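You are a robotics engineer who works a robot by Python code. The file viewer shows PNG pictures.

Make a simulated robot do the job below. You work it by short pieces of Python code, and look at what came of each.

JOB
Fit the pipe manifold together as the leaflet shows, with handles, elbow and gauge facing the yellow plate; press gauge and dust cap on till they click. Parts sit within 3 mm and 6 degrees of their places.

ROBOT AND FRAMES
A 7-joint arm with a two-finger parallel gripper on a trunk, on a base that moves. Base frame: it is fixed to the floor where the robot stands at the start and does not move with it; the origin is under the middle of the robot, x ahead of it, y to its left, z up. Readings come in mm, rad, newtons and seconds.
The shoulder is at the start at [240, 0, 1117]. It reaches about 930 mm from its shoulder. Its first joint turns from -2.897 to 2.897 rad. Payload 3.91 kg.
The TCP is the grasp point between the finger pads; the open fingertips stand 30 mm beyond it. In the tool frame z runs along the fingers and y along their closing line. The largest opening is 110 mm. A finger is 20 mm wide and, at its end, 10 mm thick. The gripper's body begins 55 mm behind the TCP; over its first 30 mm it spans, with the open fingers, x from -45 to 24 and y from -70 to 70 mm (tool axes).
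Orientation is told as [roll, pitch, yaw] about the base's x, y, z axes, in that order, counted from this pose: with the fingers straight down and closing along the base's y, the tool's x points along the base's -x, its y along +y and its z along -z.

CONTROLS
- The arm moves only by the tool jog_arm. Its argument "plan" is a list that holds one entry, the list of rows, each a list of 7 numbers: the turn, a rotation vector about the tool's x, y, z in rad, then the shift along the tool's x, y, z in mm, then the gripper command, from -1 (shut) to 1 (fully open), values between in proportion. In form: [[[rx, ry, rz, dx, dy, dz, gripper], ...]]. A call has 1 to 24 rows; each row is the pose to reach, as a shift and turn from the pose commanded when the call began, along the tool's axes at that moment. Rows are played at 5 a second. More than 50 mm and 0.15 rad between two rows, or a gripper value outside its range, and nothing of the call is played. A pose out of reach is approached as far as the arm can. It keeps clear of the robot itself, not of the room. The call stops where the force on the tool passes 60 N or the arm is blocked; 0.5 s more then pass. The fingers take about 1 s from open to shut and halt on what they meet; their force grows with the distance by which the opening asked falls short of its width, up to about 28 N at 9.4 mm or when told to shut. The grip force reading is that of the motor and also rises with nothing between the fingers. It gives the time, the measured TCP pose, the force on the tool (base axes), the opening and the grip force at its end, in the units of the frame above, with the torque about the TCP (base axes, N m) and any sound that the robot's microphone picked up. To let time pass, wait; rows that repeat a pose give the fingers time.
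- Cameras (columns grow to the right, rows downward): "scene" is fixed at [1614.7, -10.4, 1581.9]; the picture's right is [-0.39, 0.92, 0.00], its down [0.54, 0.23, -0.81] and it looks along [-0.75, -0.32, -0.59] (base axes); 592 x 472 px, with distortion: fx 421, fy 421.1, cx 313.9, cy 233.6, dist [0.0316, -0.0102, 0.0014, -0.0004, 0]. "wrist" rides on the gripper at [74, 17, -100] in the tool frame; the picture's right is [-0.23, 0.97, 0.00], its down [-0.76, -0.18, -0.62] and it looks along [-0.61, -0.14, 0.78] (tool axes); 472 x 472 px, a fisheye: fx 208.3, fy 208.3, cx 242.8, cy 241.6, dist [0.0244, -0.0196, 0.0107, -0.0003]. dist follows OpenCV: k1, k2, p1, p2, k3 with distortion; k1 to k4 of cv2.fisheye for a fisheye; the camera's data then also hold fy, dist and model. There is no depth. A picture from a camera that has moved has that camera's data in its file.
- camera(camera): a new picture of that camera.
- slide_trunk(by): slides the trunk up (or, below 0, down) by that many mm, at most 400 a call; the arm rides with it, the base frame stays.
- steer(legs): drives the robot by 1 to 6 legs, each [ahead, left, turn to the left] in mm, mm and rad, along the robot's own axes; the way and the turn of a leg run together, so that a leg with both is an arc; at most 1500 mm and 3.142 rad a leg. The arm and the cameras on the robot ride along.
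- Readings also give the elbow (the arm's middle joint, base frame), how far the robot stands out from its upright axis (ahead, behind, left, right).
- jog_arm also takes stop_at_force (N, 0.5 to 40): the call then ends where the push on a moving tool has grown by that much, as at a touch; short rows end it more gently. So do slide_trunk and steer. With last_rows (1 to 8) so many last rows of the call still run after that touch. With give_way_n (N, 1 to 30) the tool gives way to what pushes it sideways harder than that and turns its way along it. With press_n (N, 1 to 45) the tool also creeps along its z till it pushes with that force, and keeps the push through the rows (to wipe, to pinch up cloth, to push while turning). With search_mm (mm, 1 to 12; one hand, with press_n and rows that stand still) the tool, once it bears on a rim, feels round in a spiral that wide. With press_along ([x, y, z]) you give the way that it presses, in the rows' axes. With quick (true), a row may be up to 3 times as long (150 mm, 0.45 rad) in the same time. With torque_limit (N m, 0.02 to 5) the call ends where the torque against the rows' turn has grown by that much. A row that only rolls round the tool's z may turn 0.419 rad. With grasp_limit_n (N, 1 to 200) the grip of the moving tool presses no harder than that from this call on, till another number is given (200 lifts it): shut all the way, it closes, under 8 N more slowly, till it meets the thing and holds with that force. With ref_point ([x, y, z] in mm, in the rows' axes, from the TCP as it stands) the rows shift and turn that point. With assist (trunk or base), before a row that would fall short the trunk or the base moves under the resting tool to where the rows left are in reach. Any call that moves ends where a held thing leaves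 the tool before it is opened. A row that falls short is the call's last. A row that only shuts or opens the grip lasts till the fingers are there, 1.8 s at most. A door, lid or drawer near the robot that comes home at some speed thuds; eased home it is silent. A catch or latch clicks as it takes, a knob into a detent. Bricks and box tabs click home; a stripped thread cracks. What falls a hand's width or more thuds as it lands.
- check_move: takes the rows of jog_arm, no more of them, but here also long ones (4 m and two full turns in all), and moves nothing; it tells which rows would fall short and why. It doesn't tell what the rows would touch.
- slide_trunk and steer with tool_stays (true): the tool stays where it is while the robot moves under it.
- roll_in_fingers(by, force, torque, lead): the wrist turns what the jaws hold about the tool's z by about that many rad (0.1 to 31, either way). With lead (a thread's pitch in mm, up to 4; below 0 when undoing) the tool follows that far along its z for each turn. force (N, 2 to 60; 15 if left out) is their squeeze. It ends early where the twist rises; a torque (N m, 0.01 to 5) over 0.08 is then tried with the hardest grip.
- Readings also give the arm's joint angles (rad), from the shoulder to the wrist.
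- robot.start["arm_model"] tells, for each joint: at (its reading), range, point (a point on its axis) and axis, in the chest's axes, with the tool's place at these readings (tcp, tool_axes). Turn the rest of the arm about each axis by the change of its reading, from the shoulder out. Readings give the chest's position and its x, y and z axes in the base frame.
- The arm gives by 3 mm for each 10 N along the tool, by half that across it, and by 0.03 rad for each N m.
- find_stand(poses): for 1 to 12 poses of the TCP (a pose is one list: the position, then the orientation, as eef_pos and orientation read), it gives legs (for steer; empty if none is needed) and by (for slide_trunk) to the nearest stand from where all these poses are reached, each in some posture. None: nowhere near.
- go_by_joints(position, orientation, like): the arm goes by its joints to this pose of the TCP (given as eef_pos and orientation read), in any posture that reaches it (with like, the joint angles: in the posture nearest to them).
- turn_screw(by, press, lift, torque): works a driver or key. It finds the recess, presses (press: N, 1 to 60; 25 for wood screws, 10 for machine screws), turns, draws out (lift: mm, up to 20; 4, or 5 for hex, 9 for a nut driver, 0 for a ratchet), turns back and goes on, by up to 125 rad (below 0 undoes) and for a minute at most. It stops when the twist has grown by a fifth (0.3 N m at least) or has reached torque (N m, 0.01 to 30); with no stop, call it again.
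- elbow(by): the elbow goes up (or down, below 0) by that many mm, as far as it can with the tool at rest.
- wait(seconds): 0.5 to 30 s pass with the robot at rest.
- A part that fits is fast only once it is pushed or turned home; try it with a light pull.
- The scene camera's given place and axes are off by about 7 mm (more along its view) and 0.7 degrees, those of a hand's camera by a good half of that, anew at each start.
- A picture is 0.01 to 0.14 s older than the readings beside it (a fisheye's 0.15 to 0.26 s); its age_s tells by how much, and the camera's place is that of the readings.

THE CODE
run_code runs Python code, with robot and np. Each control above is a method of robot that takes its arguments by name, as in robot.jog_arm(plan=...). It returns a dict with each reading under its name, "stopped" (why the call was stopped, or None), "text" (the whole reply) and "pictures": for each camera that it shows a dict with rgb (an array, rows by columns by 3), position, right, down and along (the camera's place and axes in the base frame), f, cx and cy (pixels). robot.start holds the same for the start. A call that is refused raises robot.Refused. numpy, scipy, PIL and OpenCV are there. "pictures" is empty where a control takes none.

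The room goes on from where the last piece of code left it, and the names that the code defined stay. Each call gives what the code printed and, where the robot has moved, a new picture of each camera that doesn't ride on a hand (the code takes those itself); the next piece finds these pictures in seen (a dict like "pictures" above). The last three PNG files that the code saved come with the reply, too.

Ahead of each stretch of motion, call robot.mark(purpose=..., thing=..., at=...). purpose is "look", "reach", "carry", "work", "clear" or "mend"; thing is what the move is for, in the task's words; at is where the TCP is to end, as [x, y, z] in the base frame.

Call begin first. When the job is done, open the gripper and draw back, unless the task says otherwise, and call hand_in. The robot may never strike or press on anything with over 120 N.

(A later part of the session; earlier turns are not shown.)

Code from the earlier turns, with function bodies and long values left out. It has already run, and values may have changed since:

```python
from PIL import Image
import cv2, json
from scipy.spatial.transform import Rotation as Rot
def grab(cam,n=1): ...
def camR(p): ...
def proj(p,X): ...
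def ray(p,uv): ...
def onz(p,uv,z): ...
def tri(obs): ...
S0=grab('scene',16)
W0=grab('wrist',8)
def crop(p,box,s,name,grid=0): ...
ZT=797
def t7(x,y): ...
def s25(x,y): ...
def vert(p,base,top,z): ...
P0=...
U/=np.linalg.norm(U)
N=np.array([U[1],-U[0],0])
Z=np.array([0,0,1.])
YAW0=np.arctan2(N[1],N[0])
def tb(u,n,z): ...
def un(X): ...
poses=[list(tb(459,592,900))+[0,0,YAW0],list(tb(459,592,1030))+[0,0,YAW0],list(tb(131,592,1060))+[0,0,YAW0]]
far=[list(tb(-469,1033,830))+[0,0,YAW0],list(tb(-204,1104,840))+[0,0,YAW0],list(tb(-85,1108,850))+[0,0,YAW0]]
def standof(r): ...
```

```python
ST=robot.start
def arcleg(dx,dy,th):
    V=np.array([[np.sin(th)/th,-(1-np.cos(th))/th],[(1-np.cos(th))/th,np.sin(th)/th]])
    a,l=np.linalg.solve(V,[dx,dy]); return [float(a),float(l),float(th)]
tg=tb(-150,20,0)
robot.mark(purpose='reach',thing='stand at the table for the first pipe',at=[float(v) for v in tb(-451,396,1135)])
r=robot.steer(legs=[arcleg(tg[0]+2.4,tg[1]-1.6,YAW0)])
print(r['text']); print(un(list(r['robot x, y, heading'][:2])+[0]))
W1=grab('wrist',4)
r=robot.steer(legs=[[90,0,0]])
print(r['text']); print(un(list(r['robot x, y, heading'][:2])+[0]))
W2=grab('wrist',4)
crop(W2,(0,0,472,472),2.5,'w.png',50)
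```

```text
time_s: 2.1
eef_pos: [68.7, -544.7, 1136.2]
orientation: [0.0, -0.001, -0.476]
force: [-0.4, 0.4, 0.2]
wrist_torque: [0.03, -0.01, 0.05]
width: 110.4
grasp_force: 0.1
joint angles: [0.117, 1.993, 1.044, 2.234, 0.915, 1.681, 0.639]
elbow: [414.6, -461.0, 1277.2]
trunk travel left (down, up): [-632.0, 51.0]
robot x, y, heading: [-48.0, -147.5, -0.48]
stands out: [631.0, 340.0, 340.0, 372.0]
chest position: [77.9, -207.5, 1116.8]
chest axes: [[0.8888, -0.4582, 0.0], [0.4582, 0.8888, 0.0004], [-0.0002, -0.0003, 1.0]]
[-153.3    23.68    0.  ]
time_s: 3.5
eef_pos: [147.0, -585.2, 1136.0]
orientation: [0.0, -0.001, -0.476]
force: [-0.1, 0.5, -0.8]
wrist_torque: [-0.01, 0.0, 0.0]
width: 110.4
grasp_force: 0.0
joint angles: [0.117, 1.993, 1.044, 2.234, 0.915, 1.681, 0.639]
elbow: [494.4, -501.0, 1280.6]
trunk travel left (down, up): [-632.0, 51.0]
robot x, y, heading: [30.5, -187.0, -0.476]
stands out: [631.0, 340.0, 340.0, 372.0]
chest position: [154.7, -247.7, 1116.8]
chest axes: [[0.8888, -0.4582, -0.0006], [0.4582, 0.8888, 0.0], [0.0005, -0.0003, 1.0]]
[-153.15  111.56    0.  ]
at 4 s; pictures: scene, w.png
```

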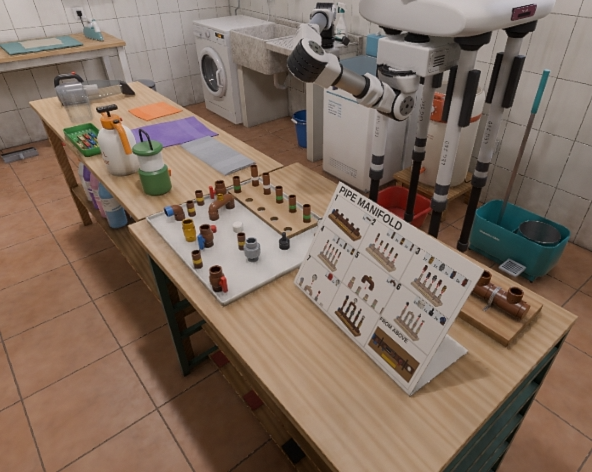

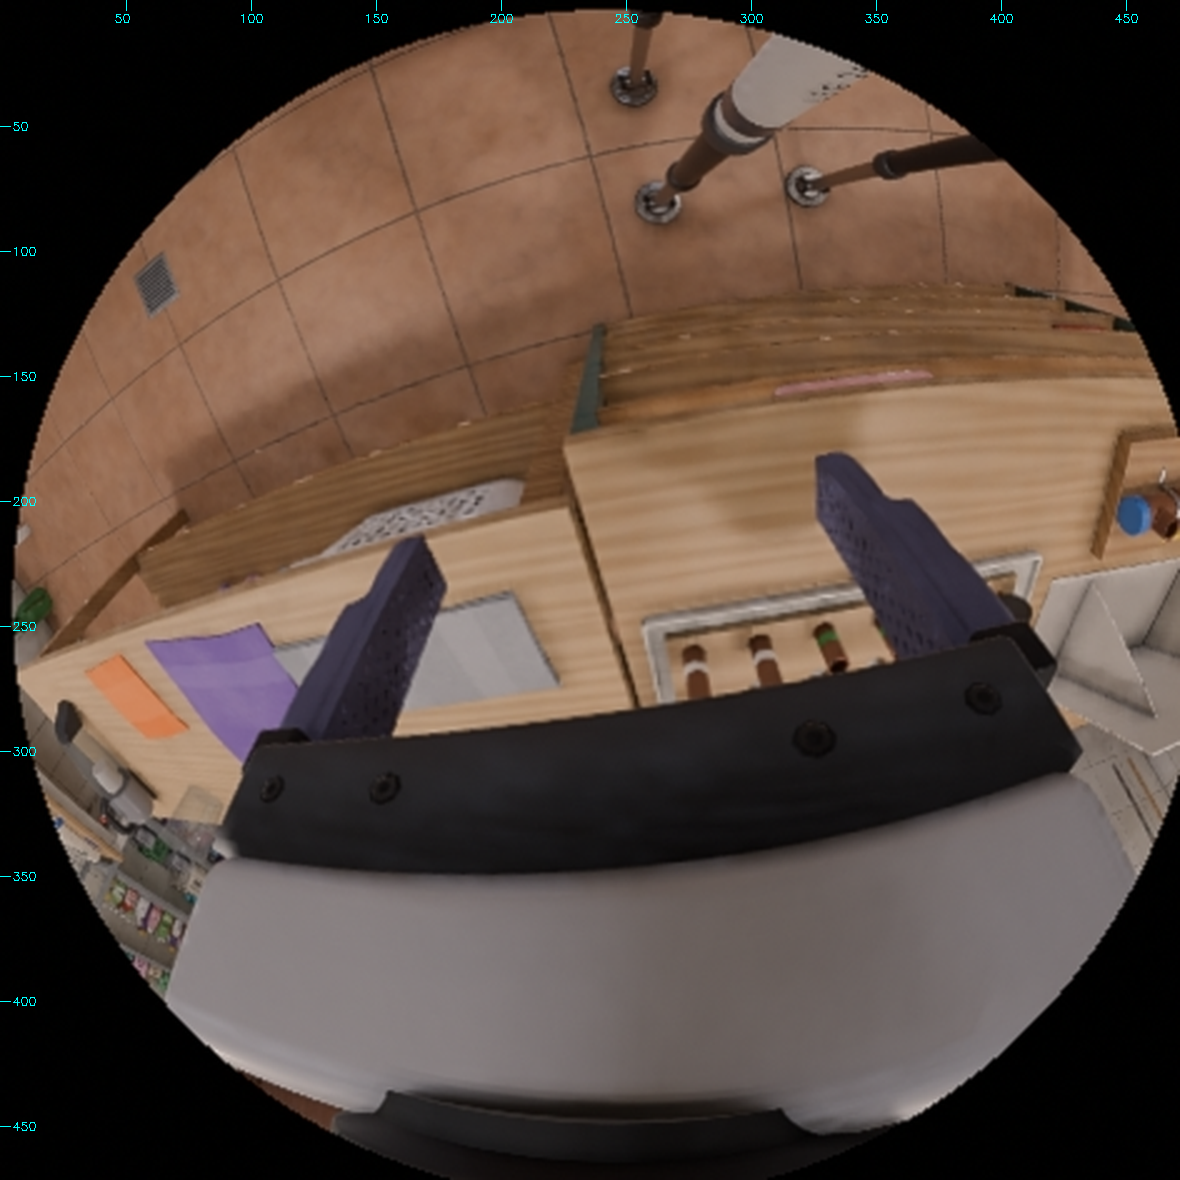

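```python
R0=np.diag([-1.,1,-1])
LAST=r
def RofO(o): return Rot.from_euler('xyz',o).as_matrix()@R0
def OofR(R): return Rot.from_matrix(R@R0).as_euler('xyz')
def pose(r=None):
    r=r or LAST; return np.array(r['eef_pos'],float),RofO(r['orientation'])
def Rt(yaw=0,tilt=0):
    # yaw (deg) relative to the table; tilt (deg) about the closing line, fingers leaning away from the camera side
    return Rot.from_euler('z',YAW0+np.radians(yaw)).as_matrix()@Rot.from_euler('y',-np.radians(tilt)).as_matrix()@R0
def gcmd(w): return float(np.clip(w/55.-1,-1,1))
def torows(ps,Rs,gs,base=None):
    p0,Rb=base or pose()
    return [[*map(float,Rot.from_matrix(Rb.T@R).as_rotvec()),*map(float,Rb.T@(p-p0)),float(g)] for p,R,g in zip(ps,Rs,gs)]
def chk(p,R):
    rows=torows([p],[R],[1]); return robot.check_move(plan=[rows])['text']
print(Rt(0,20)[:,2]@N)
for nm,p,yaw,tl in [('rv2',tb(-84,1105,860),0,20),('rv2',tb(-84,1105,860),0,15),('rv2',tb(-84,1105,860),0,10),('y4',tb(-203,1102,850),0,15),('elbow',tb(-468,1032,840),-25,15),('brass',tb(-337,1058,860),-14,8),('bv',tb(-276,1033,860),0,0),('s5',tb(459,592,900),0,0),('s5',tb(459,592,1100),0,0),('s1',tb(131,592,900),0,0),('s1',tb(131,592,1150),0,0),('s1',tb(131,592,1150),90,0),('s1',tb(131,592,1150),180,0)]:
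    print(nm,yaw,tl,chk(p,Rt(yaw,tl)))
```

```text
0.34202014332566866
rv2 0 20 every row is in reach
rv2 0 15 every row is in reach
rv2 0 10 would fall short: row 1 (row 1: joint 7 at its end (1 is at the shoulder); short by 9.0 mm and 0.0 rad; another posture of the arm reaches the last pose; with assist the robot looks for a place from which the rows are in reach)
y4 0 15 every row is in reach
elbow -25 15 every row is in reach
brass -14 8 every row is in reach
bv 0 0 every row is in reach
s5 0 0 would fall short: row 1 (row 1: joint 4 at its end (1 is at the shoulder); short by 834.0 mm and 0.0 rad; another posture of the arm reaches the last pose; with assist the robot looks for a place from which the rows are in reach)
s5 0 0 would fall short: row 1 (row 1: joint 4 at its end (1 is at the shoulder); short by 774.0 mm and 0.0 rad; another posture of the arm reaches the last pose; with assist the robot looks for a place from which the rows are in reach)
s1 0 0 would fall short: row 1 (row 1: joint 4 at its end (1 is at the shoulder); short by 533.0 mm and 0.0 rad; another posture of the arm reaches the last pose; with assist the robot looks for a place from which the rows are in reach)
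s1 0 0 would fall short: row 1 (row 1: joint 4 at its end (1 is at the shoulder); short by 407.0 mm and 0.0 rad; another posture of the arm reaches the last pose; with assist the robot looks for a place from which the rows are in reach)
s1 90 0 would fall short: row 1 (row 1: joint 4 at its end (1 is at the shoulder); short by 407.0 mm and 1.03 rad; another posture of the arm reaches the last pose; with assist the robot looks for a place from which the rows are in reach)
s1 180 0 would fall short: row 1 (row 1: joint 4 at its end (1 is at the shoulder); short by 393.0 mm and 1.99 rad; another posture of the arm reaches the last pose; with assist the robot looks for a place from which the rows are in reach)
at 4 s; pictures: scene
```

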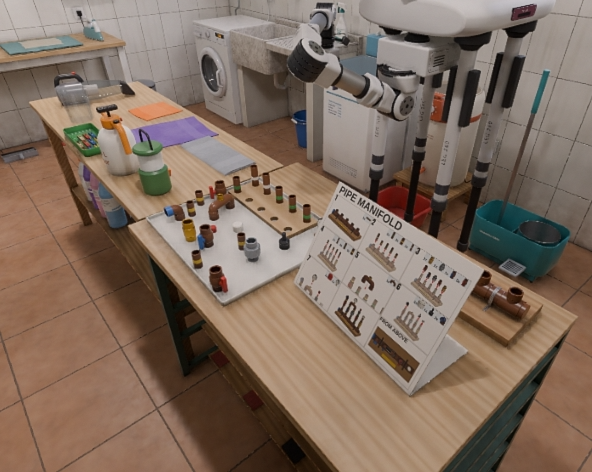

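```python
from scipy.spatial.transform import Slerp
GW=110.
def mkpath(keys,start=None,g0=None,vmax=44.,rmax=0.13,blend=45.,ramp=2.0,minrows=1):
    """keys: list of (p,R,width or None); corners are rounded; returns poses of rows"""
    p0,Rb=start or pose()
    P=[p0]+[np.array(k[0],float) for k in keys]; Rs=[Rb]
    Wd=[GW if g0 is None else g0]
    for k in keys:
        Rs.append(Rs[-1] if k[1] is None else k[1]); Wd.append(Wd[-1] if (len(k)<3 or k[2] is None) else k[2])
    L=[max(np.linalg.norm(P[i+1]-P[i]),Rot.from_matrix(Rs[i].T@Rs[i+1]).magnitude()*vmax/rmax,1e-3) for i in range(len(keys))]
    S=np.r_[0,np.cumsum(L)]; P=np.array(P)
    sl=Slerp(S,Rot.from_matrix(np.array(Rs)))
    def lin(s): return np.array([np.interp(s,S,P[:,j]) for j in range(3)])
    def pt(s):
        for i in range(1,len(keys)):
            b=min(blend,L[i-1]*.5,L[i]*.5)
            if abs(s-S[i])<b:
                t=(s-S[i]+b)/(2*b); return (1-t)**2*lin(S[i]-b)+2*t*(1-t)*P[i]+t*t*lin(S[i]+b)
        return lin(s)
    n=minrows
    while True:
        i=np.arange(n)+.5; v=np.minimum(1,np.minimum(i,n-i)/ramp); 
        if v.max()/v.sum()*S[-1]<=vmax: break
        n+=1
    ss=np.minimum(np.cumsum(v)/v.sum()*S[-1],S[-1])
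    return [pt(s) for s in ss],list(sl(ss).as_matrix()),[float(np.interp(s,S,Wd)) for s in ss]
def chkpath(keys,**kw):
    ps,Rs,ws=mkpath(keys,**kw)
    if len(ps)>24:
        idx=np.unique(np.linspace(0,len(ps)-1,24).round().astype(int)); ps=[ps[i] for i in idx];Rs=[Rs[i] for i in idx]
    return len(ws),robot.check_move(plan=[torows(ps,Rs,[1]*len(ps))])['text']
R_=Rt()
for z in (960,1130):
  for u in (131,459):
    print(z,u,chkpath([(tb(-400,726,960),R_),(tb(-150,740,z+20),R_),(tb(60,640,z+20),R_),(tb(u,592,z),R_)]))
```

```text
960 131 (24, 'every row is in reach')
960 459 (31, 'would fall short: row 19, 20, 21, 22, 23, 24 (row 19: joint 7 at its end (1 is at the shoulder); short by 11.0 mm and 0.0 rad; another posture of the arm reaches the last pose; with assist the robot looks for a place from which the rows are in reach)')
1130 131 (26, 'every row is in reach')
1130 459 (33, 'would fall short: row 19, 20, 21, 22, 23, 24 (row 19: joint 6, 7 at its end (1 is at the shoulder); short by 16.0 mm and 0.0 rad; another posture of the arm reaches the last pose; with assist the robot looks for a place from which the rows are in reach)')
at 4 s; pictures: scene
```

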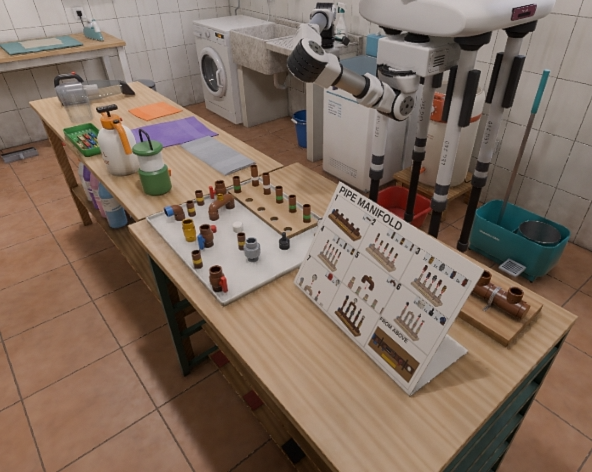

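```python
LOG=[]
def show(r):
    p,R=pose(r); o=r['orientation']
    print('t',r['time_s'],'tcp(u,n,z)',un(p),'rp',o[:2],'yaw',round(np.degrees(o[2]-YAW0)%360,1),'F',r['force'],'w',r['width'],'gf',r['grasp_force'],'elbow',un(r['elbow']).round(),'q',np.round(r['joint angles'],2),'STOP' if r['stopped'] else '',r['stopped'] or '')
    extra=[l for l in r['text'].split('\n') if not any(l.startswith(k) for k in ('time_s','eef_pos','orientation','force:','wrist_torque','width','grasp_force','joint angles','elbow:','trunk travel','robot x','stands out','chest'))]
    if extra: print('   ',extra)
def play(ps,Rs,ws,base=None,**kw):
    global LAST,GW
    rows=torows(ps,Rs,[gcmd(w) for w in ws],base)
    LAST=robot.jog_arm(plan=[rows],**kw); GW=ws[-1]; show(LAST); return LAST
def move(keys,check=True,kw={},**k2):
    ps,Rs,ws=mkpath(keys,**k2)
    assert len(ps)<=24,len(ps)
    if check:
        t=robot.check_move(plan=[torows(ps,Rs,[1]*len(ps))])['text']
        assert t.startswith('every row'),t
    return play(ps,Rs,ws,**kw)
def snap(name,n=6):
    p=grab('wrist',n); p['tp'],p['tR']=pose(); p['name']=name; p['pos0']=p['position'].copy(); p['R0']=camR(p); p['w']=LAST['width']; del p['avg']; LOG.append(p); return p
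def mark(pu,th,p): robot.mark(purpose=pu,thing=th,at=[float(round(v,1)) for v in p])
for yw in (150,180):
  for u in (131,459):
    print(yw,u,chkpath([(tb(-400,726,960),Rt(90)),(tb(-150,740,980),Rt(120)),(tb(60,640,980),Rt(150)),(tb(u,592,960),Rt(yw))]))
mark('reach','long pipe with white band',tb(-400,726,892))
move([(tb(-430,620,1045),Rt(55),80)])
A1=snap('A1')
crop(A1,(0,0,472,330),3,'w.png',50)
```

```text
150 131 (28, 'every row is in reach')
150 459 (35, 'every row is in reach')
180 131 (30, 'would fall short: row 24 (row 24: joint 6, 7 at its end (1 is at the shoulder); short by 5.0 mm and 2.985 rad; another posture of the arm reaches the last pose; with assist the robot looks for a place from which the rows are in reach)')
180 459 (35, 'would fall short: row 24 (row 24: joint 7 at its end (1 is at the shoulder); short by 7.0 mm and 3.927 rad; another posture of the arm reaches the last pose; with assist the robot looks for a place from which the rows are in reach)')
t 6.3 tcp(u,n,z) [-429.16  618.09 1044.  ] rp [0.004, 0.001] yaw 55.2 F [0.1, -0.5, 0.1] w 84.1 gf 0.0 elbow [ -77.  683. 1231.] q [-0.34  1.87  1.35  2.14  1.2   1.59  0.34]  
    ["joints allow a turn about the tool's z of: [2.793, -3.491]"]
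at 6 s; pictures: scene, w.png
```

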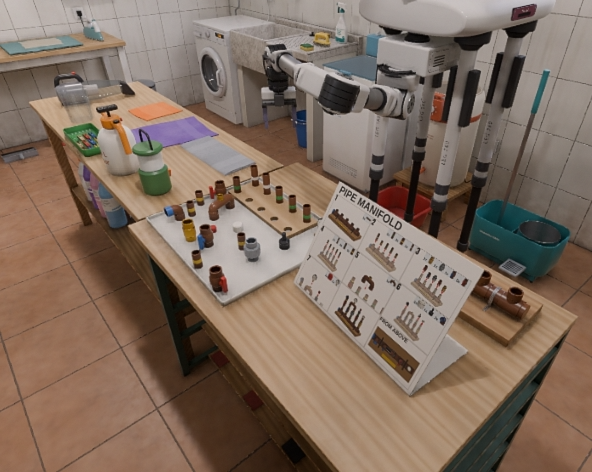

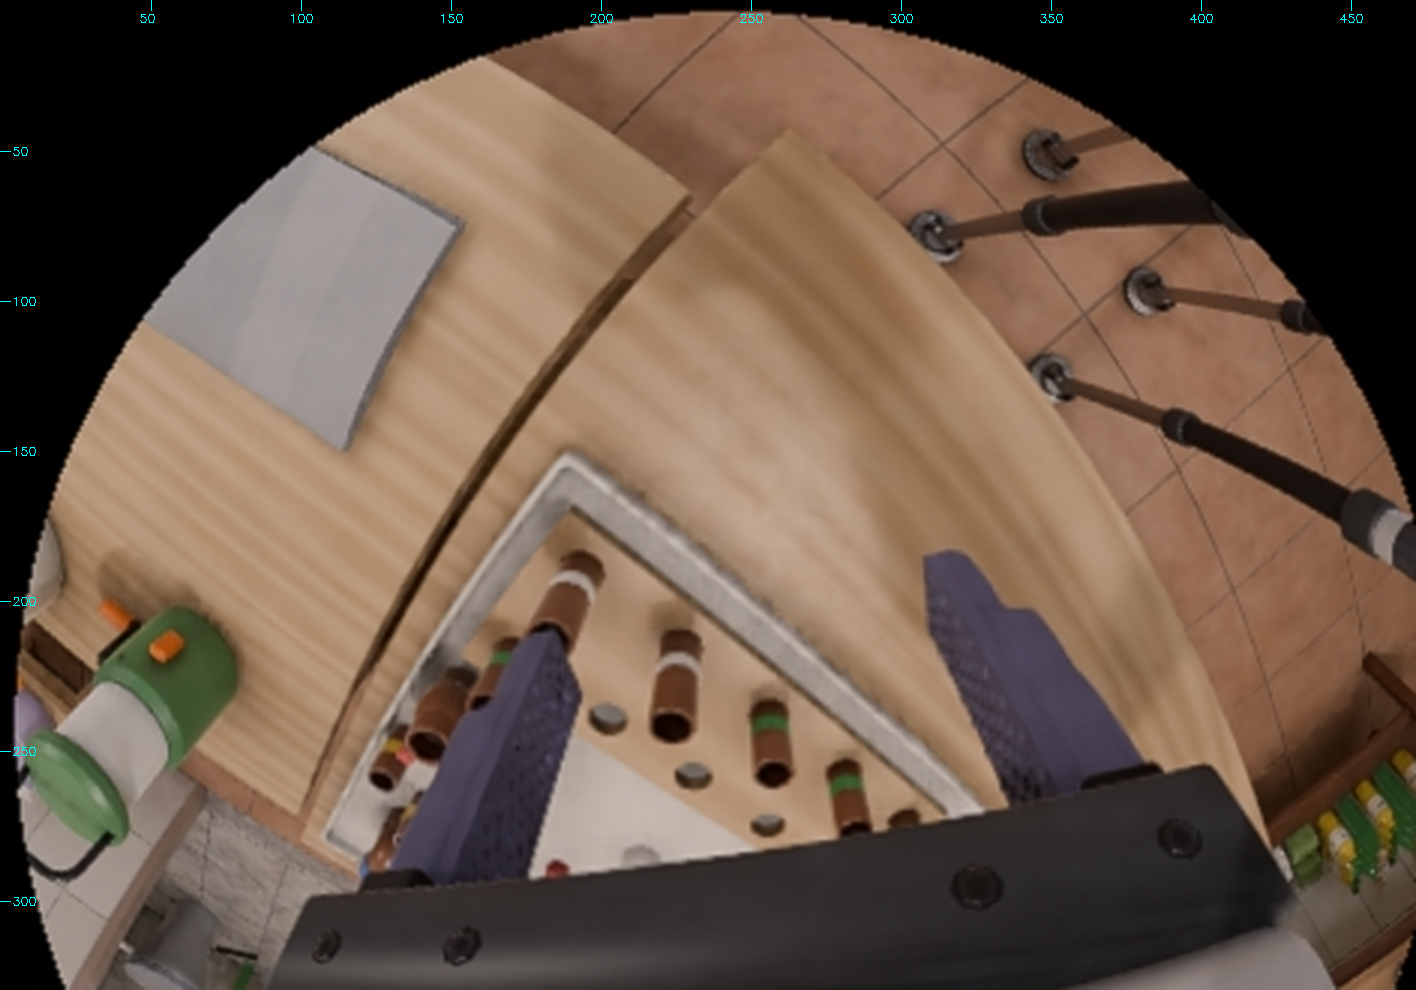

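```python
rr=robot.camera(camera='wrist'); print(rr['text'])
pw=rr['pictures']['wrist']; print(pw['position'],A1['position'])
def toolcam(p,tp,tR): return tR.T@(p['position']-tp), camR(p)@tR
tp,tR=pose(rr) if 'eef_pos' in rr else pose()
print(toolcam(pw,tp,tR))
print(toolcam(W0,*pose(ST)))
def c3(x,y): return (x/3-.5,y/3-.5)
X,e=tri([(S0,t7(881,168)),(A1,c3(674,727))]);print(un(X),e)
X,e=tri([(S0,t7(974,262)),(A1,c3(774,772))]);print(un(X),e)
X,e=tri([(S0,t7(848,413)),(A1,c3(693,775))]);print(un(X),e)
X,e=tri([(S0,t7(556,226)),(A1,c3(428,742))]);print(un(X),e)
```

```text
taken
[ 285.8 -682.2 1144.8] [ 285.8 -682.2 1144.8]
(array([  73.41,   16.8 , -100.66]), array([[-0.23,  0.97, -0.  ],
       [-0.76, -0.18, -0.62],
       [-0.61, -0.14,  0.78]]))
(array([  73.58,   16.67, -101.42]), array([[-0.23,  0.97,  0.  ],
       [-0.76, -0.18, -0.62],
       [-0.61, -0.14,  0.78]]))
[-373.28  734.28  898.71] [array([2.4, 0.5]), array([-5.2,  1.4])]
[-300.04  733.66  879.02] [array([2.2, 0.1]), array([-4.1,  0.8])]
[-301.5   809.82  822.52] [array([2.3, 0.4]), array([-3.6,  0.9])]
[-468.2   866.59  870.41] [array([1.9, 1.2]), array([-3.5,  1.4])]
at 6 s; pictures: none, as the robot has not moved
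```

```python
from scipy.optimize import least_squares
# nominal mount from the readings
MT=np.array([74.,17,-100.]); 
MR=np.mean([camR(W0)@pose(ST)[1],camR(A1)@A1['tR']],0); U_,_,V_=np.linalg.svd(MR); MR=U_@V_
print(MR.round(4))
def w4(x,y): return (60+x/4-.5,130+y/4-.5)
for p_ in (S0,W0,W1,W2): p_['pos0']=p_['position'].copy(); p_['R0']=camR(p_)
def setcam(p,dt,dr):
    R=Rot.from_rotvec(dr).as_matrix()@p['R0']
    p['position']=p['pos0']+p['R0'].T@dt; p['right'],p['down'],p['along']=R
PTS={'tc':[(S0,s25(745,407)),(W0,w4(107,85)),(W2,s25(566,440)),(A1,c3(790,128))],
't2':[(S0,s25(708,413)),(W0,w4(103,167)),(W2,s25(570,506)),(A1,c3(690,197))],
'c1':[(S0,s25(640,409)),(W0,w4(25,260)),(W2,s25(512,593)),(A1,c3(464,224))],
'c2':[(S0,s25(563,436)),(W0,w4(72,427)),(W2,s25(560,686)),(A1,c3(346,451))],
'tc2':[(S0,s25(1443,793)),(W0,w4(1498,432))],
'g2':[(S0,t7(974,262)),(W2,s25(838,665)),(A1,c3(774,772))],
'g3':[(S0,t7(1066,324)),(W0,w4(493,567)),(A1,c3(855,832))],
'g4':[(S0,t7(1167,390)),(W0,w4(606,594))],
'w1':[(S0,t7(797,112)),(W0,w4(173,516))],
'w2':[(S0,t7(881,168)),(A1,c3(674,727))],
'h2':[(S0,t7(763,349)),(A1,c3(607,718))],'h3':[(S0,t7(848,413)),(A1,c3(693,775))],'h4':[(S0,t7(938,481)),(A1,c3(767,825))],
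'rv1':[(S0,t7(556,226)),(A1,c3(428,742))],'y1':[(S0,t7(411,292)),(A1,c3(384,776))],
'tfar':[(S0,s25(325,565)),(A1,c3(303,840))]}
del PTS['tfar']
def res(x):
    setcam(S0,x[:3],x[3:6])
    for p in (W0,W1,W2,A1): setcam(p,x[6:9],x[9:12])
    out=[x[:3]/7,x[3:6]/.01,x[6:9]/3,x[9:12]/.006]
    for k,o in PTS.items():
        X,_=tri(o)
        for p,uv in o: out.append((proj(p,X)[0]-uv)/.7)
    return np.concatenate(out)
s=least_squares(res,np.zeros(12),x_scale=[1,1,1,.001,.001,.001]*2,loss='soft_l1'); res(s.x); print(s.x[:3],s.x[3:6]*57.3,s.x[6:9],s.x[9:]*57.3)
for k,o in PTS.items():
    X,e=tri(o); print(k,un(X),e)
CAL=s.x[6:].copy()
```

```text
[[-0.23  0.97  0.  ]
 [-0.76 -0.18 -0.62]
 [-0.61 -0.14  0.78]]
[ 2.74 -1.86  1.48] [ 0.19 -0.35 -0.06] [-0.51  4.19  2.9 ] [0.14 0.25 0.26]
tc [-517.43  476.36  801.51] [array([-0.2,  0. ]), array([ 0.2, -1. ]), array([-0.7,  1.2]), array([1.5, 1. ])]
t2 [-530.09  538.01  802.85] [array([0.7, 0.7]), array([-0.8,  0.9]), array([-0.3,  0.1]), array([ 0.1, -0.2])]
c1 [-615.26  616.18  806.89] [array([-0.2, -0.3]), array([0.3, 0.7]), array([-0.2, -1. ]), array([-0. , -0.2])]
c2 [-605.73  763.7   810.95] [array([-0.1, -0.1]), array([-0. , -0.3]), array([ 0.4, -0. ]), array([-0.3, -0.1])]
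tc2 [586.08 476.06 801.61] [array([ 0., -0.]), array([-0., -0.])]
g2 [-293.43  733.69  879.23] [array([-0.2, -0.1]), array([ 0.2, -0.3]), array([-0.1,  0. ])]
g3 [-218.34  735.41  879.81] [array([ 0.1, -0.1]), array([0.2, 0.2]), array([-0.2, -0.4])]
g4 [-143.    737.98  881.17] [array([-0.1, -0.1]), array([ 0.1, -0.1])]
w1 [-442.37  732.24  899.97] [array([-0.1, -0.1]), array([ 0.1, -0.1])]
w2 [-366.59  733.29  899.08] [array([0.1, 0. ]), array([-0.3,  0.1])]
h2 [-370.25  807.82  823.5 ] [array([-0., -0.]), array([ 0., -0.])]
h3 [-295.24  808.95  823.42] [array([0., 0.]), array([-0.1,  0. ])]
h4 [-220.24  810.88  823.94] [array([-0., -0.]), array([ 0., -0.])]
rv1 [-461.5   862.96  873.05] [array([-0., -0.]), array([ 0.1, -0. ])]
y1 [-474.8   936.44  857.14] [array([0.1, 0.1]), array([-0.1,  0.1])]
at 6 s; pictures: none, as the robot has not moved
```

```python
def snap(name,n=6):
    p=grab('wrist',n); p['tp'],p['tR']=pose(); p['name']=name; p['pos0']=p['position'].copy(); p['R0']=camR(p); p['w']=LAST['width']; del p['avg']; LOG.append(p); setcam(p,CAL[:3],CAL[3:]); return p
mark('reach','long pipe with white band',tb(-366.6,733.3,904))
move([(tb(-366.6,733.3,960),Rt(90),56)])
A2=snap('A2')
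crop(A2,(60,40,440,310),4,'w.png',20)
```

```text
t 8.6 tcp(u,n,z) [-368.16  734.6   962.6 ] rp [-0.004, -0.002] yaw 89.9 F [0.0, -0.2, 0.3] w 59.8 gf 0.0 elbow [ -14.  674. 1197.] q [-0.52  1.79  1.58  2.02  1.37  1.47  0.08]  
    ["joints allow a turn about the tool's z of: [2.967, -3.142]"]
at 9 s; pictures: scene, w.png
```

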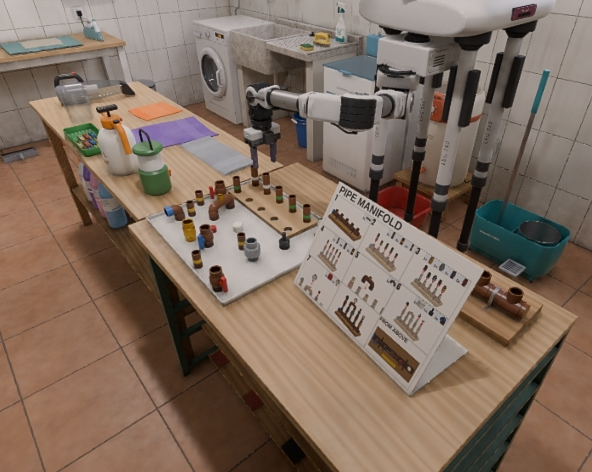

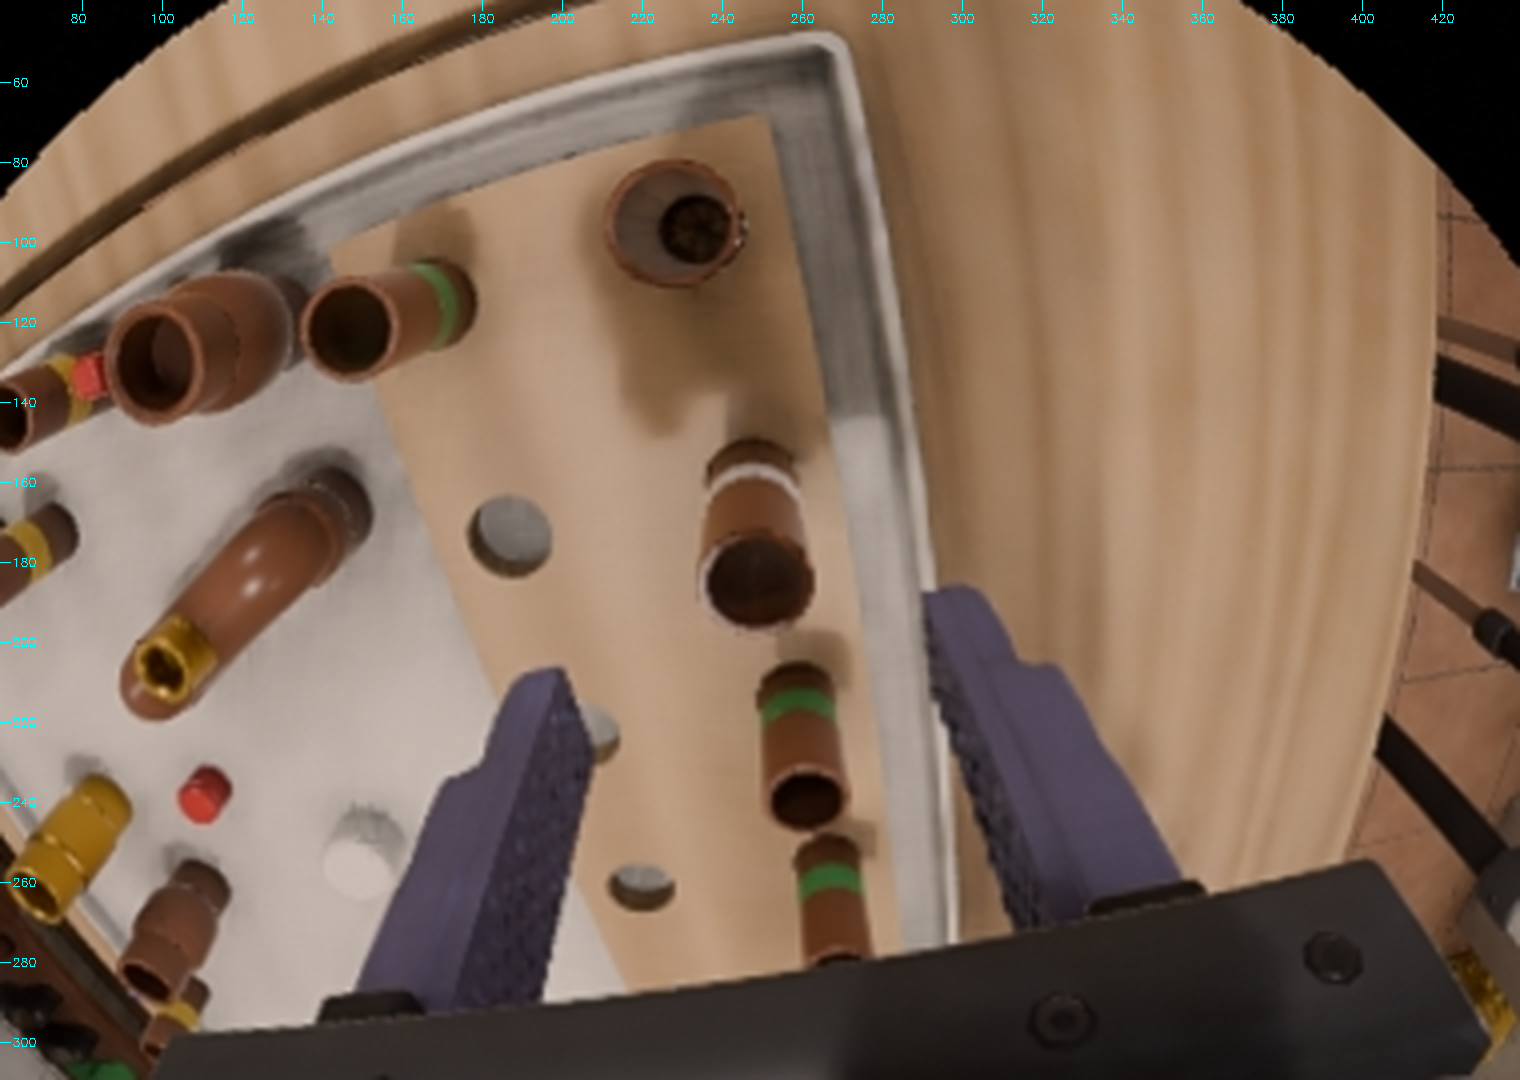

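```python
from scipy.ndimage import map_coordinates, gaussian_filter
# commanded pose so far
m1p,m1R=A1['tp'],A1['tR']; c1p,c1R=tb(-430,620,1045),Rt(55); t2p,t2R=tb(-366.6,733.3,960),Rt(90)
CMD=(c1p+c1R@(m1R.T@(t2p-m1p)), c1R@m1R.T@t2R); print(un(CMD[0]),OofR(CMD[1]))
def samp(p,X,img=None):
    sh=X.shape[:-1]; uv=proj(p,X.reshape(-1,3)); img=p['rgb'] if img is None else img
    if img.ndim==2: return map_coordinates(img.astype(np.float32),[uv[:,1],uv[:,0]],order=1,mode='nearest').reshape(sh)
    return np.stack([map_coordinates(img[...,c].astype(np.float32),[uv[:,1],uv[:,0]],order=3,mode='nearest') for c in range(3)],-1).reshape(*sh,3)
def topview(p,c,half=25,px=400,circles=(),gain=1.3):
    c=np.array(c,float); g=(np.arange(px)-(px-1)/2)*2*half/px
    X=c+(-g[None,:,None])*U+(-g[:,None,None])*N   # up = +n, left = +u  (as the robot sees it)
    a=np.clip(255*(np.clip(samp(p,X),0,255)/255)**(1/gain),0,255).astype(np.uint8).copy()
    for cc,r in circles:
        d=np.array(cc)-c; x=-(d@U)*px/2/half+(px-1)/2; y=-(d@N)*px/2/half+(px-1)/2
        for t in np.arange(0,6.28,.15): cv2.circle(a,(int(round(x+r*px/2/half*np.cos(t))),int(round(y+r*px/2/half*np.sin(t)))),1,(0,255,255),-1)
        cv2.drawMarker(a,(int(round(x)),int(round(y))),(0,255,255),0,8)
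    return a
def tile(ims,name,cols=4):
    h=max(i.shape[0] for i in ims);w=max(i.shape[1] for i in ims); rows=(len(ims)+cols-1)//cols
    a=np.zeros((rows*h,min(cols,len(ims))*w,3),np.uint8)
    for k,i in enumerate(ims): a[k//cols*h:k//cols*h+i.shape[0],k%cols*w:k%cols*w+i.shape[1]]=i
    Image.fromarray(a).save(name)
def gray(p):
    if 'g' not in p: p['g']=np.sqrt(p['rgb'].astype(np.float32).mean(2)+5)*10
    return p['g']
def fitrim(p,c,r,srch=5,sign=1,fixr=False,ang=None,e1=None,e2=None,win=1.2):
    """circle in the level plane through c; sign=1: darker inside"""
    c=np.array(c,float); g=gray(p); th=np.linspace(0,2*np.pi,72,endpoint=False) if ang is None else ang
    e1=U if e1 is None else e1; e2=N if e2 is None else e2
    D=np.cos(th)[:,None]*e1+np.sin(th)[:,None]*e2
    if srch>0:
        o=np.arange(-srch,srch+.01,.4); C=c+o[:,None,None]*e1+o[None,:,None]*e2
        d=sign*(samp(p,C[:,:,None]+D*(r+.7),g)-samp(p,C[:,:,None]+D*(r-.7),g))
        sc=np.tanh(d/12).mean(-1); i,j=np.unravel_index(sc.argmax(),sc.shape); c=C[i,j]
    for it in range(3):
        rs=np.arange(-win,win+.01,.05)+r
        d=sign*(samp(p,c+D[:,None]*(rs[None,:,None]+.45),g)-samp(p,c+D[:,None]*(rs[None,:,None]-.45),g))
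        m=d.max(1); wv=np.clip(d-.6*m[:,None],0,None)+1e-9; re=(wv*rs).sum(1)/wv.sum(1); w=np.sqrt(np.clip(m,0,15)/15)
        A=np.c_[np.cos(th),np.sin(th),np.zeros_like(th) if fixr else np.ones_like(th)]
        f=least_squares(lambda x:w*(A@x-(re-r)),np.zeros(3),loss='cauchy',f_scale=.2); x=f.x
        c=c+x[0]*e1+x[1]*e2; r=r+x[2]
    return c,r,float(np.median(np.abs(f.fun)))
def a4(x,y): return (60+x/4-.5,40+y/4-.5)
ims=[]
for k,uv in [('w1',a4(675,224)),('w2',a4(758,582)),('g1',a4(348,330)),('g2',a4(806,798))]:
    z=899 if k[0]=='w' else 879
    c=onz(A2,uv,z)[0]; c,r_,q=fitrim(A2,c,9.7,3); print(k,un(c),r_,q); ims.append(topview(A2,c,20,350,[(c,r_)]))
for k,uv in [('w2',c3(674,727)),('g2',c3(774,772))]:
    z=899 if k[0]=='w' else 879
    c=onz(A1,uv,z)[0]; c,r_,q=fitrim(A1,c,9.7,3); print(k,un(c),r_,q); ims.append(topview(A1,c,20,350,[(c,r_)]))
tile(ims,'t.png')
def overlay(p,box,s,pts,name,col=(0,255,255)):
    a=np.array(Image.fromarray(p['rgb']).crop(box).resize((int((box[2]-box[0])*s),int((box[3]-box[1])*s)),Image.LANCZOS))
    a=(255*(a/255)**.7).astype(np.uint8)
    if len(pts):
      for uv in proj(p,np.array(pts)): cv2.circle(a,(int(round((uv[0]+.5-box[0])*s)),int(round((uv[1]+.5-box[1])*s))),2,col,-1)
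    if name: Image.fromarray(a).save(name)
    return a
def fingers(p,w): return [p['tp']+p['tR']@np.array([x,s*(w/2+t),z]) for x in(-10,10) for s in(-1,1) for t in (0,10) for z in (30,)]+[p['tp']+p['tR']@np.array([x,s*w/2,z]) for x in(-10,10) for s in(-1,1) for z in range(-30,30,5)]
overlay(A2,(150,160,360,290),7,fingers(A2,59.8),'w.png')
```

```text
[-367.9   735.72  961.35] [-0.   0.   1.1]
w1 [-444.29  728.98  899.  ] 10.880763680348597 0.260215886756669
w2 [-366.82  730.34  899.  ] 11.048998386496606 0.23956679914552448
g1 [-444.29  805.75  879.  ] 10.219194518559476 0.10434061318804438
g2 [-290.81  733.29  879.  ] 10.00911665609632 0.10035718020947337
w2 [-366.64  734.51  899.  ] 9.689802746515506 0.08888367077896478
g2 [-291.35  735.44  879.  ] 9.54255641972159 0.07707284345608136
at 9 s; pictures: t.png, w.png
```

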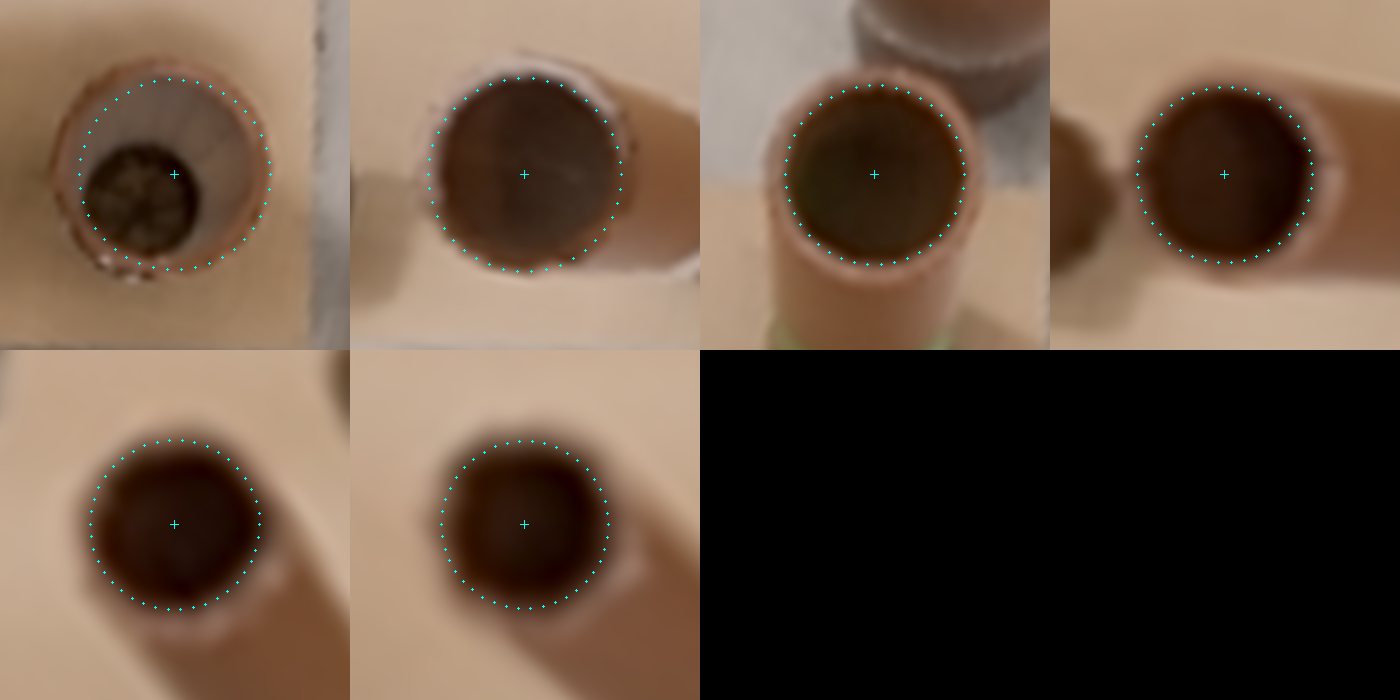

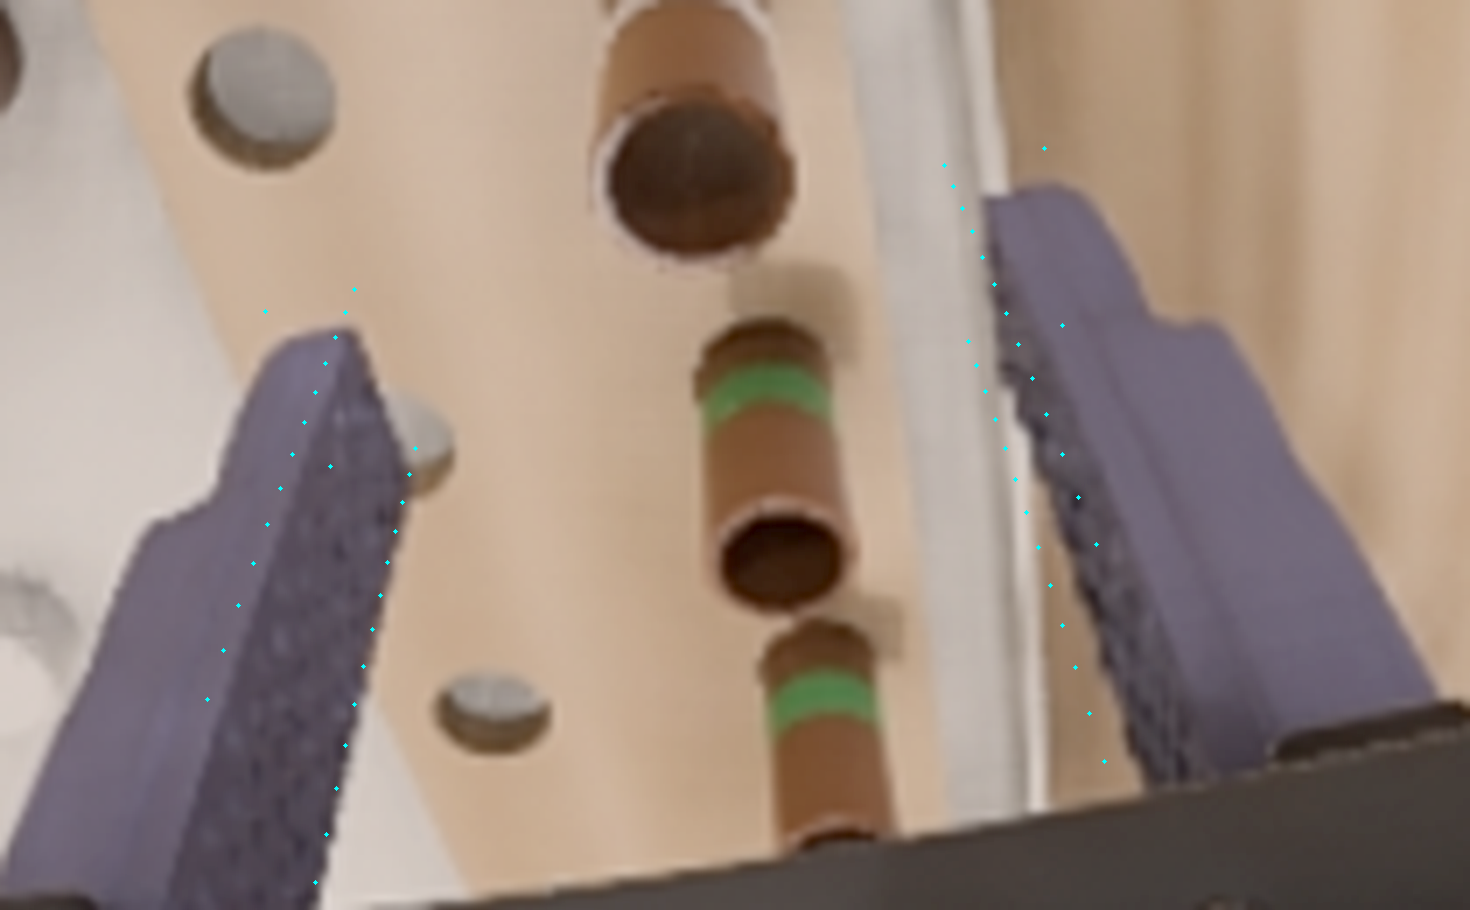

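```python
W0['tp'],W0['tR']=pose(ST); W0['w']=110.4
for p in (W0,A1,A2):
    print(p['tR'].T@(p['pos0']-p['tp']), Rot.from_matrix(p['R0']@p['tR']@MR.T).as_rotvec()*1000)
def f7(x,y): return (150+x/7-.5,160+y/7-.5)
FING=[(W0,(1,-1),w4(436,339)),(W0,(-1,-1),w4(474,415)),(W0,(1,1),w4(1066,212)),(W0,(-1,1),w4(1068,305)),
(A1,(1,-1),c3(555,630)),(A1,(-1,-1),c3(582,692)),(A1,(1,1),c3(923,557)),(A1,(-1,1),c3(930,632)),
(A2,(1,-1),f7(352,328)),(A2,(-1,-1),f7(412,470)),(A2,(1,1),f7(983,200)),(A2,(-1,1),f7(1002,372))]
def rimuv(p,uv,z,r,srch=3,**k):
    c,r_,q=fitrim(p,onz(p,uv,z)[0],r,srch,**k); return tuple(proj(p,c)[0])
PTS['w1'].append((A2,a4(675,224)))
PTS['w2']=[(S0,t7(881,168)),(A1,rimuv(A1,c3(674,727),899,10)),(A2,f7(692,180))]
PTS['g2']=[(S0,t7(974,262)),(W2,s25(838,665)),(A1,rimuv(A1,c3(774,772),879,10)),(A2,rimuv(A2,a4(806,798),879,10))]
PTS['g1']=[(S0,t7(674,192)),(A2,rimuv(A2,a4(348,330),879,10))]
PTS['h2'].append((A2,a4(510,536)));PTS['h4'].append((A2,a4(641,887)))
PTS['rv1'].append((A2,a4(156,362)))
PTS['rackc']=[(A1,c3(572,512)),(A2,a4(768,113)),(W0,w4(186,415))]
PTS['Ub']=[(S0,t7(561,316)),(A2,a4(162,667))]
PTS['dust']=[(S0,t7(513,541)),(A2,a4(200,802)),(A1,c3(557,874))]
PTS['brass']=[(S0,t7(334,498)),(A2,a4(37,897))]
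PTS['bv']=[(S0,t7(455,538)),(A2,a4(144,979))]
PTS['cap']=[(S0,t7(685,522)),(A2,a4(358,868))]
WV=[W0,W1,W2,A1,A2]
def res(x):
    setcam(S0,x[:3],x[3:6])
    for p in WV: setcam(p,x[6:9],x[9:12])
    out=[x[:3]/7,x[3:6]/.01,x[6:9]/3,x[9:12]/.006,[(x[12]-10)/1.5,x[13]/.7,(x[14]-30)/1]]
    for k,o in PTS.items():
        X,_=tri(o)
        for p,uv in o: out.append((proj(p,X)[0]-uv)/(1.0 if p is W0 or p is W2 else .5))
    for p,(sx,sy),uv in FING:
        out.append((proj(p,p['tp']+p['tR']@np.array([sx*x[12],sy*(p['w']/2+x[13]),x[14]]))[0]-uv)/.7)
    return np.concatenate(out)
s=least_squares(res,np.r_[np.zeros(12),10,0,30],x_scale=[1,1,1,.001,.001,.001]*2+[1,1,1],loss='soft_l1'); rs=res(s.x); print(s.x[:3],s.x[3:6]*57.3,s.x[6:9],s.x[9:12]*57.3,s.x[12:]); print(rs[-24:]*.7)
for k,o in PTS.items():
    X,e=tri(o); print(k,un(X),e)
CAL=s.x[6:12].copy()
_=overlay(A2,(150,160,360,290),7,fingers(A2,59.8),'w.png')
```

```text
[  73.58   16.67 -101.42] [-1.1  -0.15  0.71]
[  73.41   16.8  -100.66] [ 1.1   0.15 -0.71]
[ 73.16  17.31 -99.92] [-1.43  0.18 -0.64]
[ 1.8  -5.3   4.14] [ 0.43 -0.36 -0.14] [-2.07 -0.29  6.29] [0.3  0.18 0.15] [ 9.33  1.2  29.78]
[ 0.7  -0.4   0.91  0.43  0.01 -0.41  0.02 -0.09  0.15  0.36  0.33  0.34  0.5  -0.51 -0.14 -1.78 -0.37  0.63 -0.42  1.74 -0.51  0.38 -0.32 -0.44]
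tc [-518.16  476.15  796.01] [array([-0.2,  0.1]), array([ 0. , -0.8]), array([-0.7,  1.3]), array([1.7, 0.8])]
t2 [-530.85  537.79  797.57] [array([0.7, 0.8]), array([-1. ,  1.1]), array([-0.3,  0.1]), array([ 0.3, -0.4])]
c1 [-616.02  615.85  801.67] [array([-0.2, -0.2]), array([0.2, 0.9]), array([-0.1, -1.1]), array([ 0. , -0.4])]
c2 [-606.57  763.17  806.22] [array([-0.,  0.]), array([-0.2, -0.1]), array([ 0.4, -0.2]), array([-0.4, -0.1])]
tc2 [584.96 476.42 798.93] [array([-0.,  0.]), array([0., 0.])]
g2 [-294.05  734.06  875.96] [array([-0.3, -0.1]), array([0.4, 0.1]), array([ 0.2, -0.3]), array([ 0. , -0.4])]
g3 [-219.85  735.02  875.79] [array([0.1, 0. ]), array([-0. ,  0.4]), array([ 0. , -0.4])]
g4 [-144.48  737.24  877.42] [array([-0., -0.]), array([ 0., -0.])]
w1 [-443.65  730.91  895.42] [array([0.2, 0. ]), array([-0.1, -0.1]), array([-0.9,  0.3])]
w2 [-368.87  732.97  895.39] [array([-0.1, -0.1]), array([ 0.2, -0.4]), array([-0.5,  0.5])]
h2 [-371.42  807.28  819.8 ] [array([0.1, 0. ]), array([0.1, 0.1]), array([-0.3, -0.4])]
h3 [-296.94  808.51  819.72] [array([0., 0.]), array([-0.1,  0. ])]
h4 [-221.91  810.52  820.49] [array([-0., -0.]), array([0.1, 0.1]), array([-0.1, -0.1])]
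rv1 [-462.25  862.4   869.19] [array([0.1, 0.1]), array([0.2, 0.4]), array([-0.3, -0.9])]
y1 [-476.45  935.55  853.17] [array([0.2, 0.1]), array([-0.3,  0.1])]
g1 [-445.29  805.5   875.54] [array([-0.1, -0. ]), array([0.2, 0. ])]
rackc [-469.12  705.35  822.08] [array([-0.3,  0.8]), array([-0.2,  1.3]), array([-0.5, -0.6])]
Ub [-382.88  906.45  872.24] [array([-0.2, -0.1]), array([0.5, 0. ])]
dust [-306.99  982.02  819.13] [array([0.1, 0.1]), array([ 0.6, -0.9]), array([-0.3,  0.8])]
brass [-312.66 1055.52  872.25] [array([0.1, 0.1]), array([-0.2,  0. ])]
bv [-256.36 1030.58  870.99] [array([-0.2, -0.1]), array([0.3, 0. ])]
cap [-261.21  920.73  826.43] [array([-0., -0.]), array([0., 0.])]
at 9 s; pictures: w.png
```

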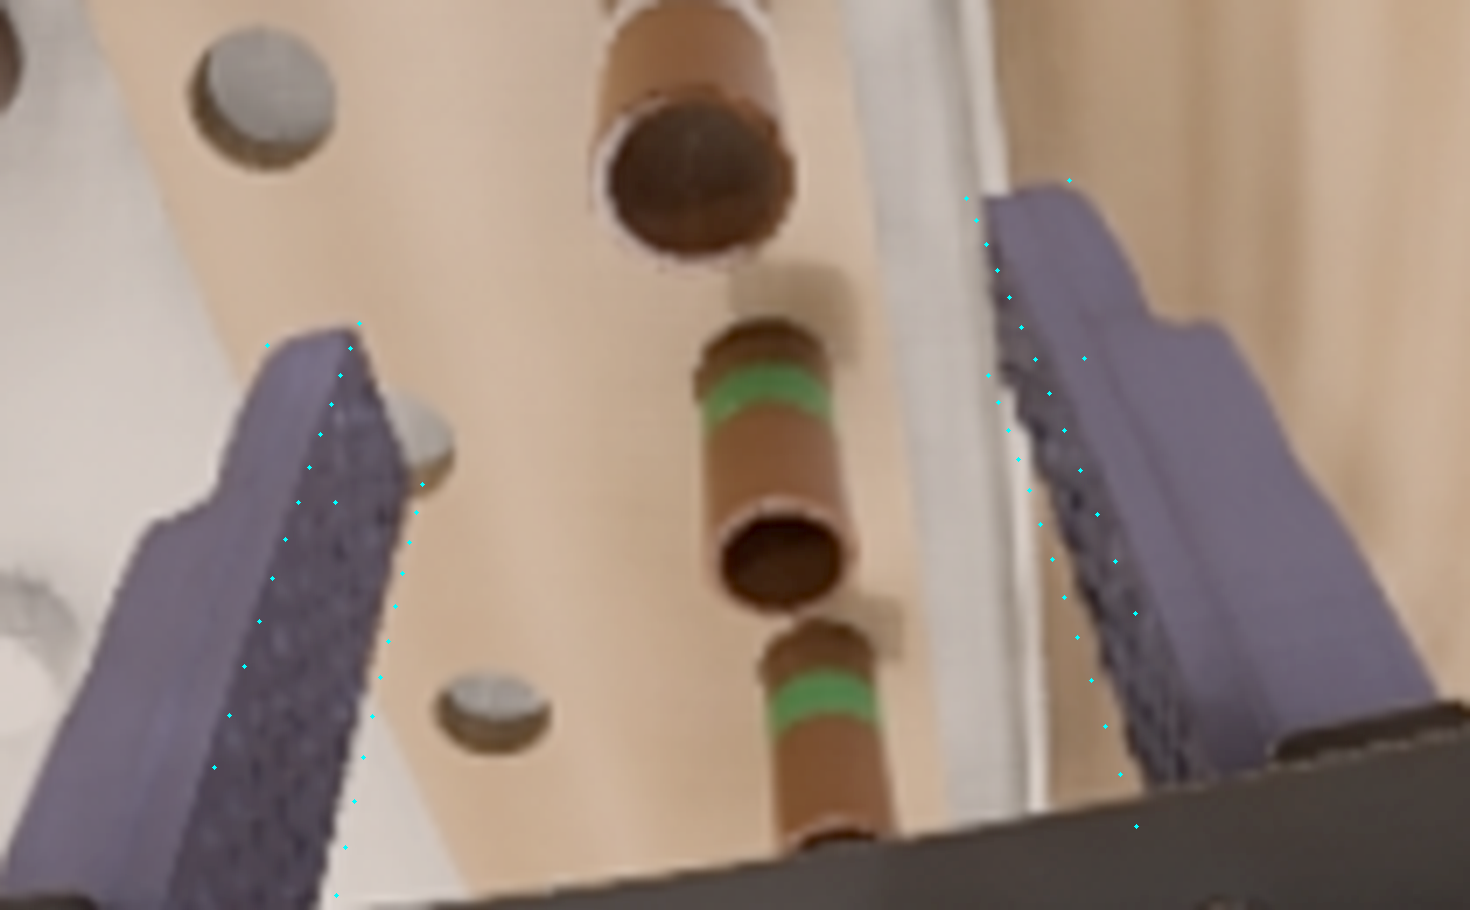

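```python
def play(ps,Rs,ws,**kw):
    global LAST,GW,CMD
    rows=torows(ps,Rs,[gcmd(w) for w in ws],CMD)
    LAST=robot.jog_arm(plan=[rows],**kw); GW=ws[-1]
    p,R=pose()
    if LAST['stopped'] or 'press_n' in kw or 'give_way_n' in kw: CMD=(p,R)
    else: CMD=(np.array(ps[-1],float),Rs[-1]); print('  err',un(p-CMD[0]),Rot.from_matrix(R@CMD[1].T).as_rotvec()*1000)
    show(LAST); return LAST
def move(keys,check=True,kw={},tail=(),head=(),**k2):
    ps,Rs,ws=mkpath(keys,start=CMD,g0=(head[-1] if len(head) else None),**k2)
    ps=[CMD[0]]*len(head)+ps; Rs=[CMD[1]]*len(head)+Rs; ws=list(head)+ws
    for w in tail: ps.append(ps[-1]);Rs.append(Rs[-1]);ws.append(w)
    assert len(ps)<=24,len(ps)
    if check:
        t=robot.check_move(plan=[torows(ps,Rs,[1]*len(ps),CMD)])['text']
        assert t.startswith('every row'),t
    return play(ps,Rs,ws,**kw)
mark('reach','long pipe with white band',tb(-368.9,733,885))
move([(tb(-368.9,733,885),Rt(90),46)],vmax=30,tail=[46,0])
A3=snap('A3')
crop(A3,(130,100,370,300),6,'w.png',20)
```

```text
err [ 1.8 -1.4 -2.8] [-0.01 -2.24 -4.9 ]
t 10.7 tcp(u,n,z) [-367.1  731.6  882.2] rp [-0.002, -0.001] yaw 89.7 F [-0.1, 1.3, 0.1] w 23.7 gf 27.6 elbow [ -17.  683. 1156.] q [-0.49  1.7   1.73  2.03  1.52  1.37  0.04]  
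    ['mean force: [-0.07, 0.11, -0.06]', "joints allow a turn about the tool's z of: [2.967, -2.967]"]
at 11 s; pictures: scene, w.png
```

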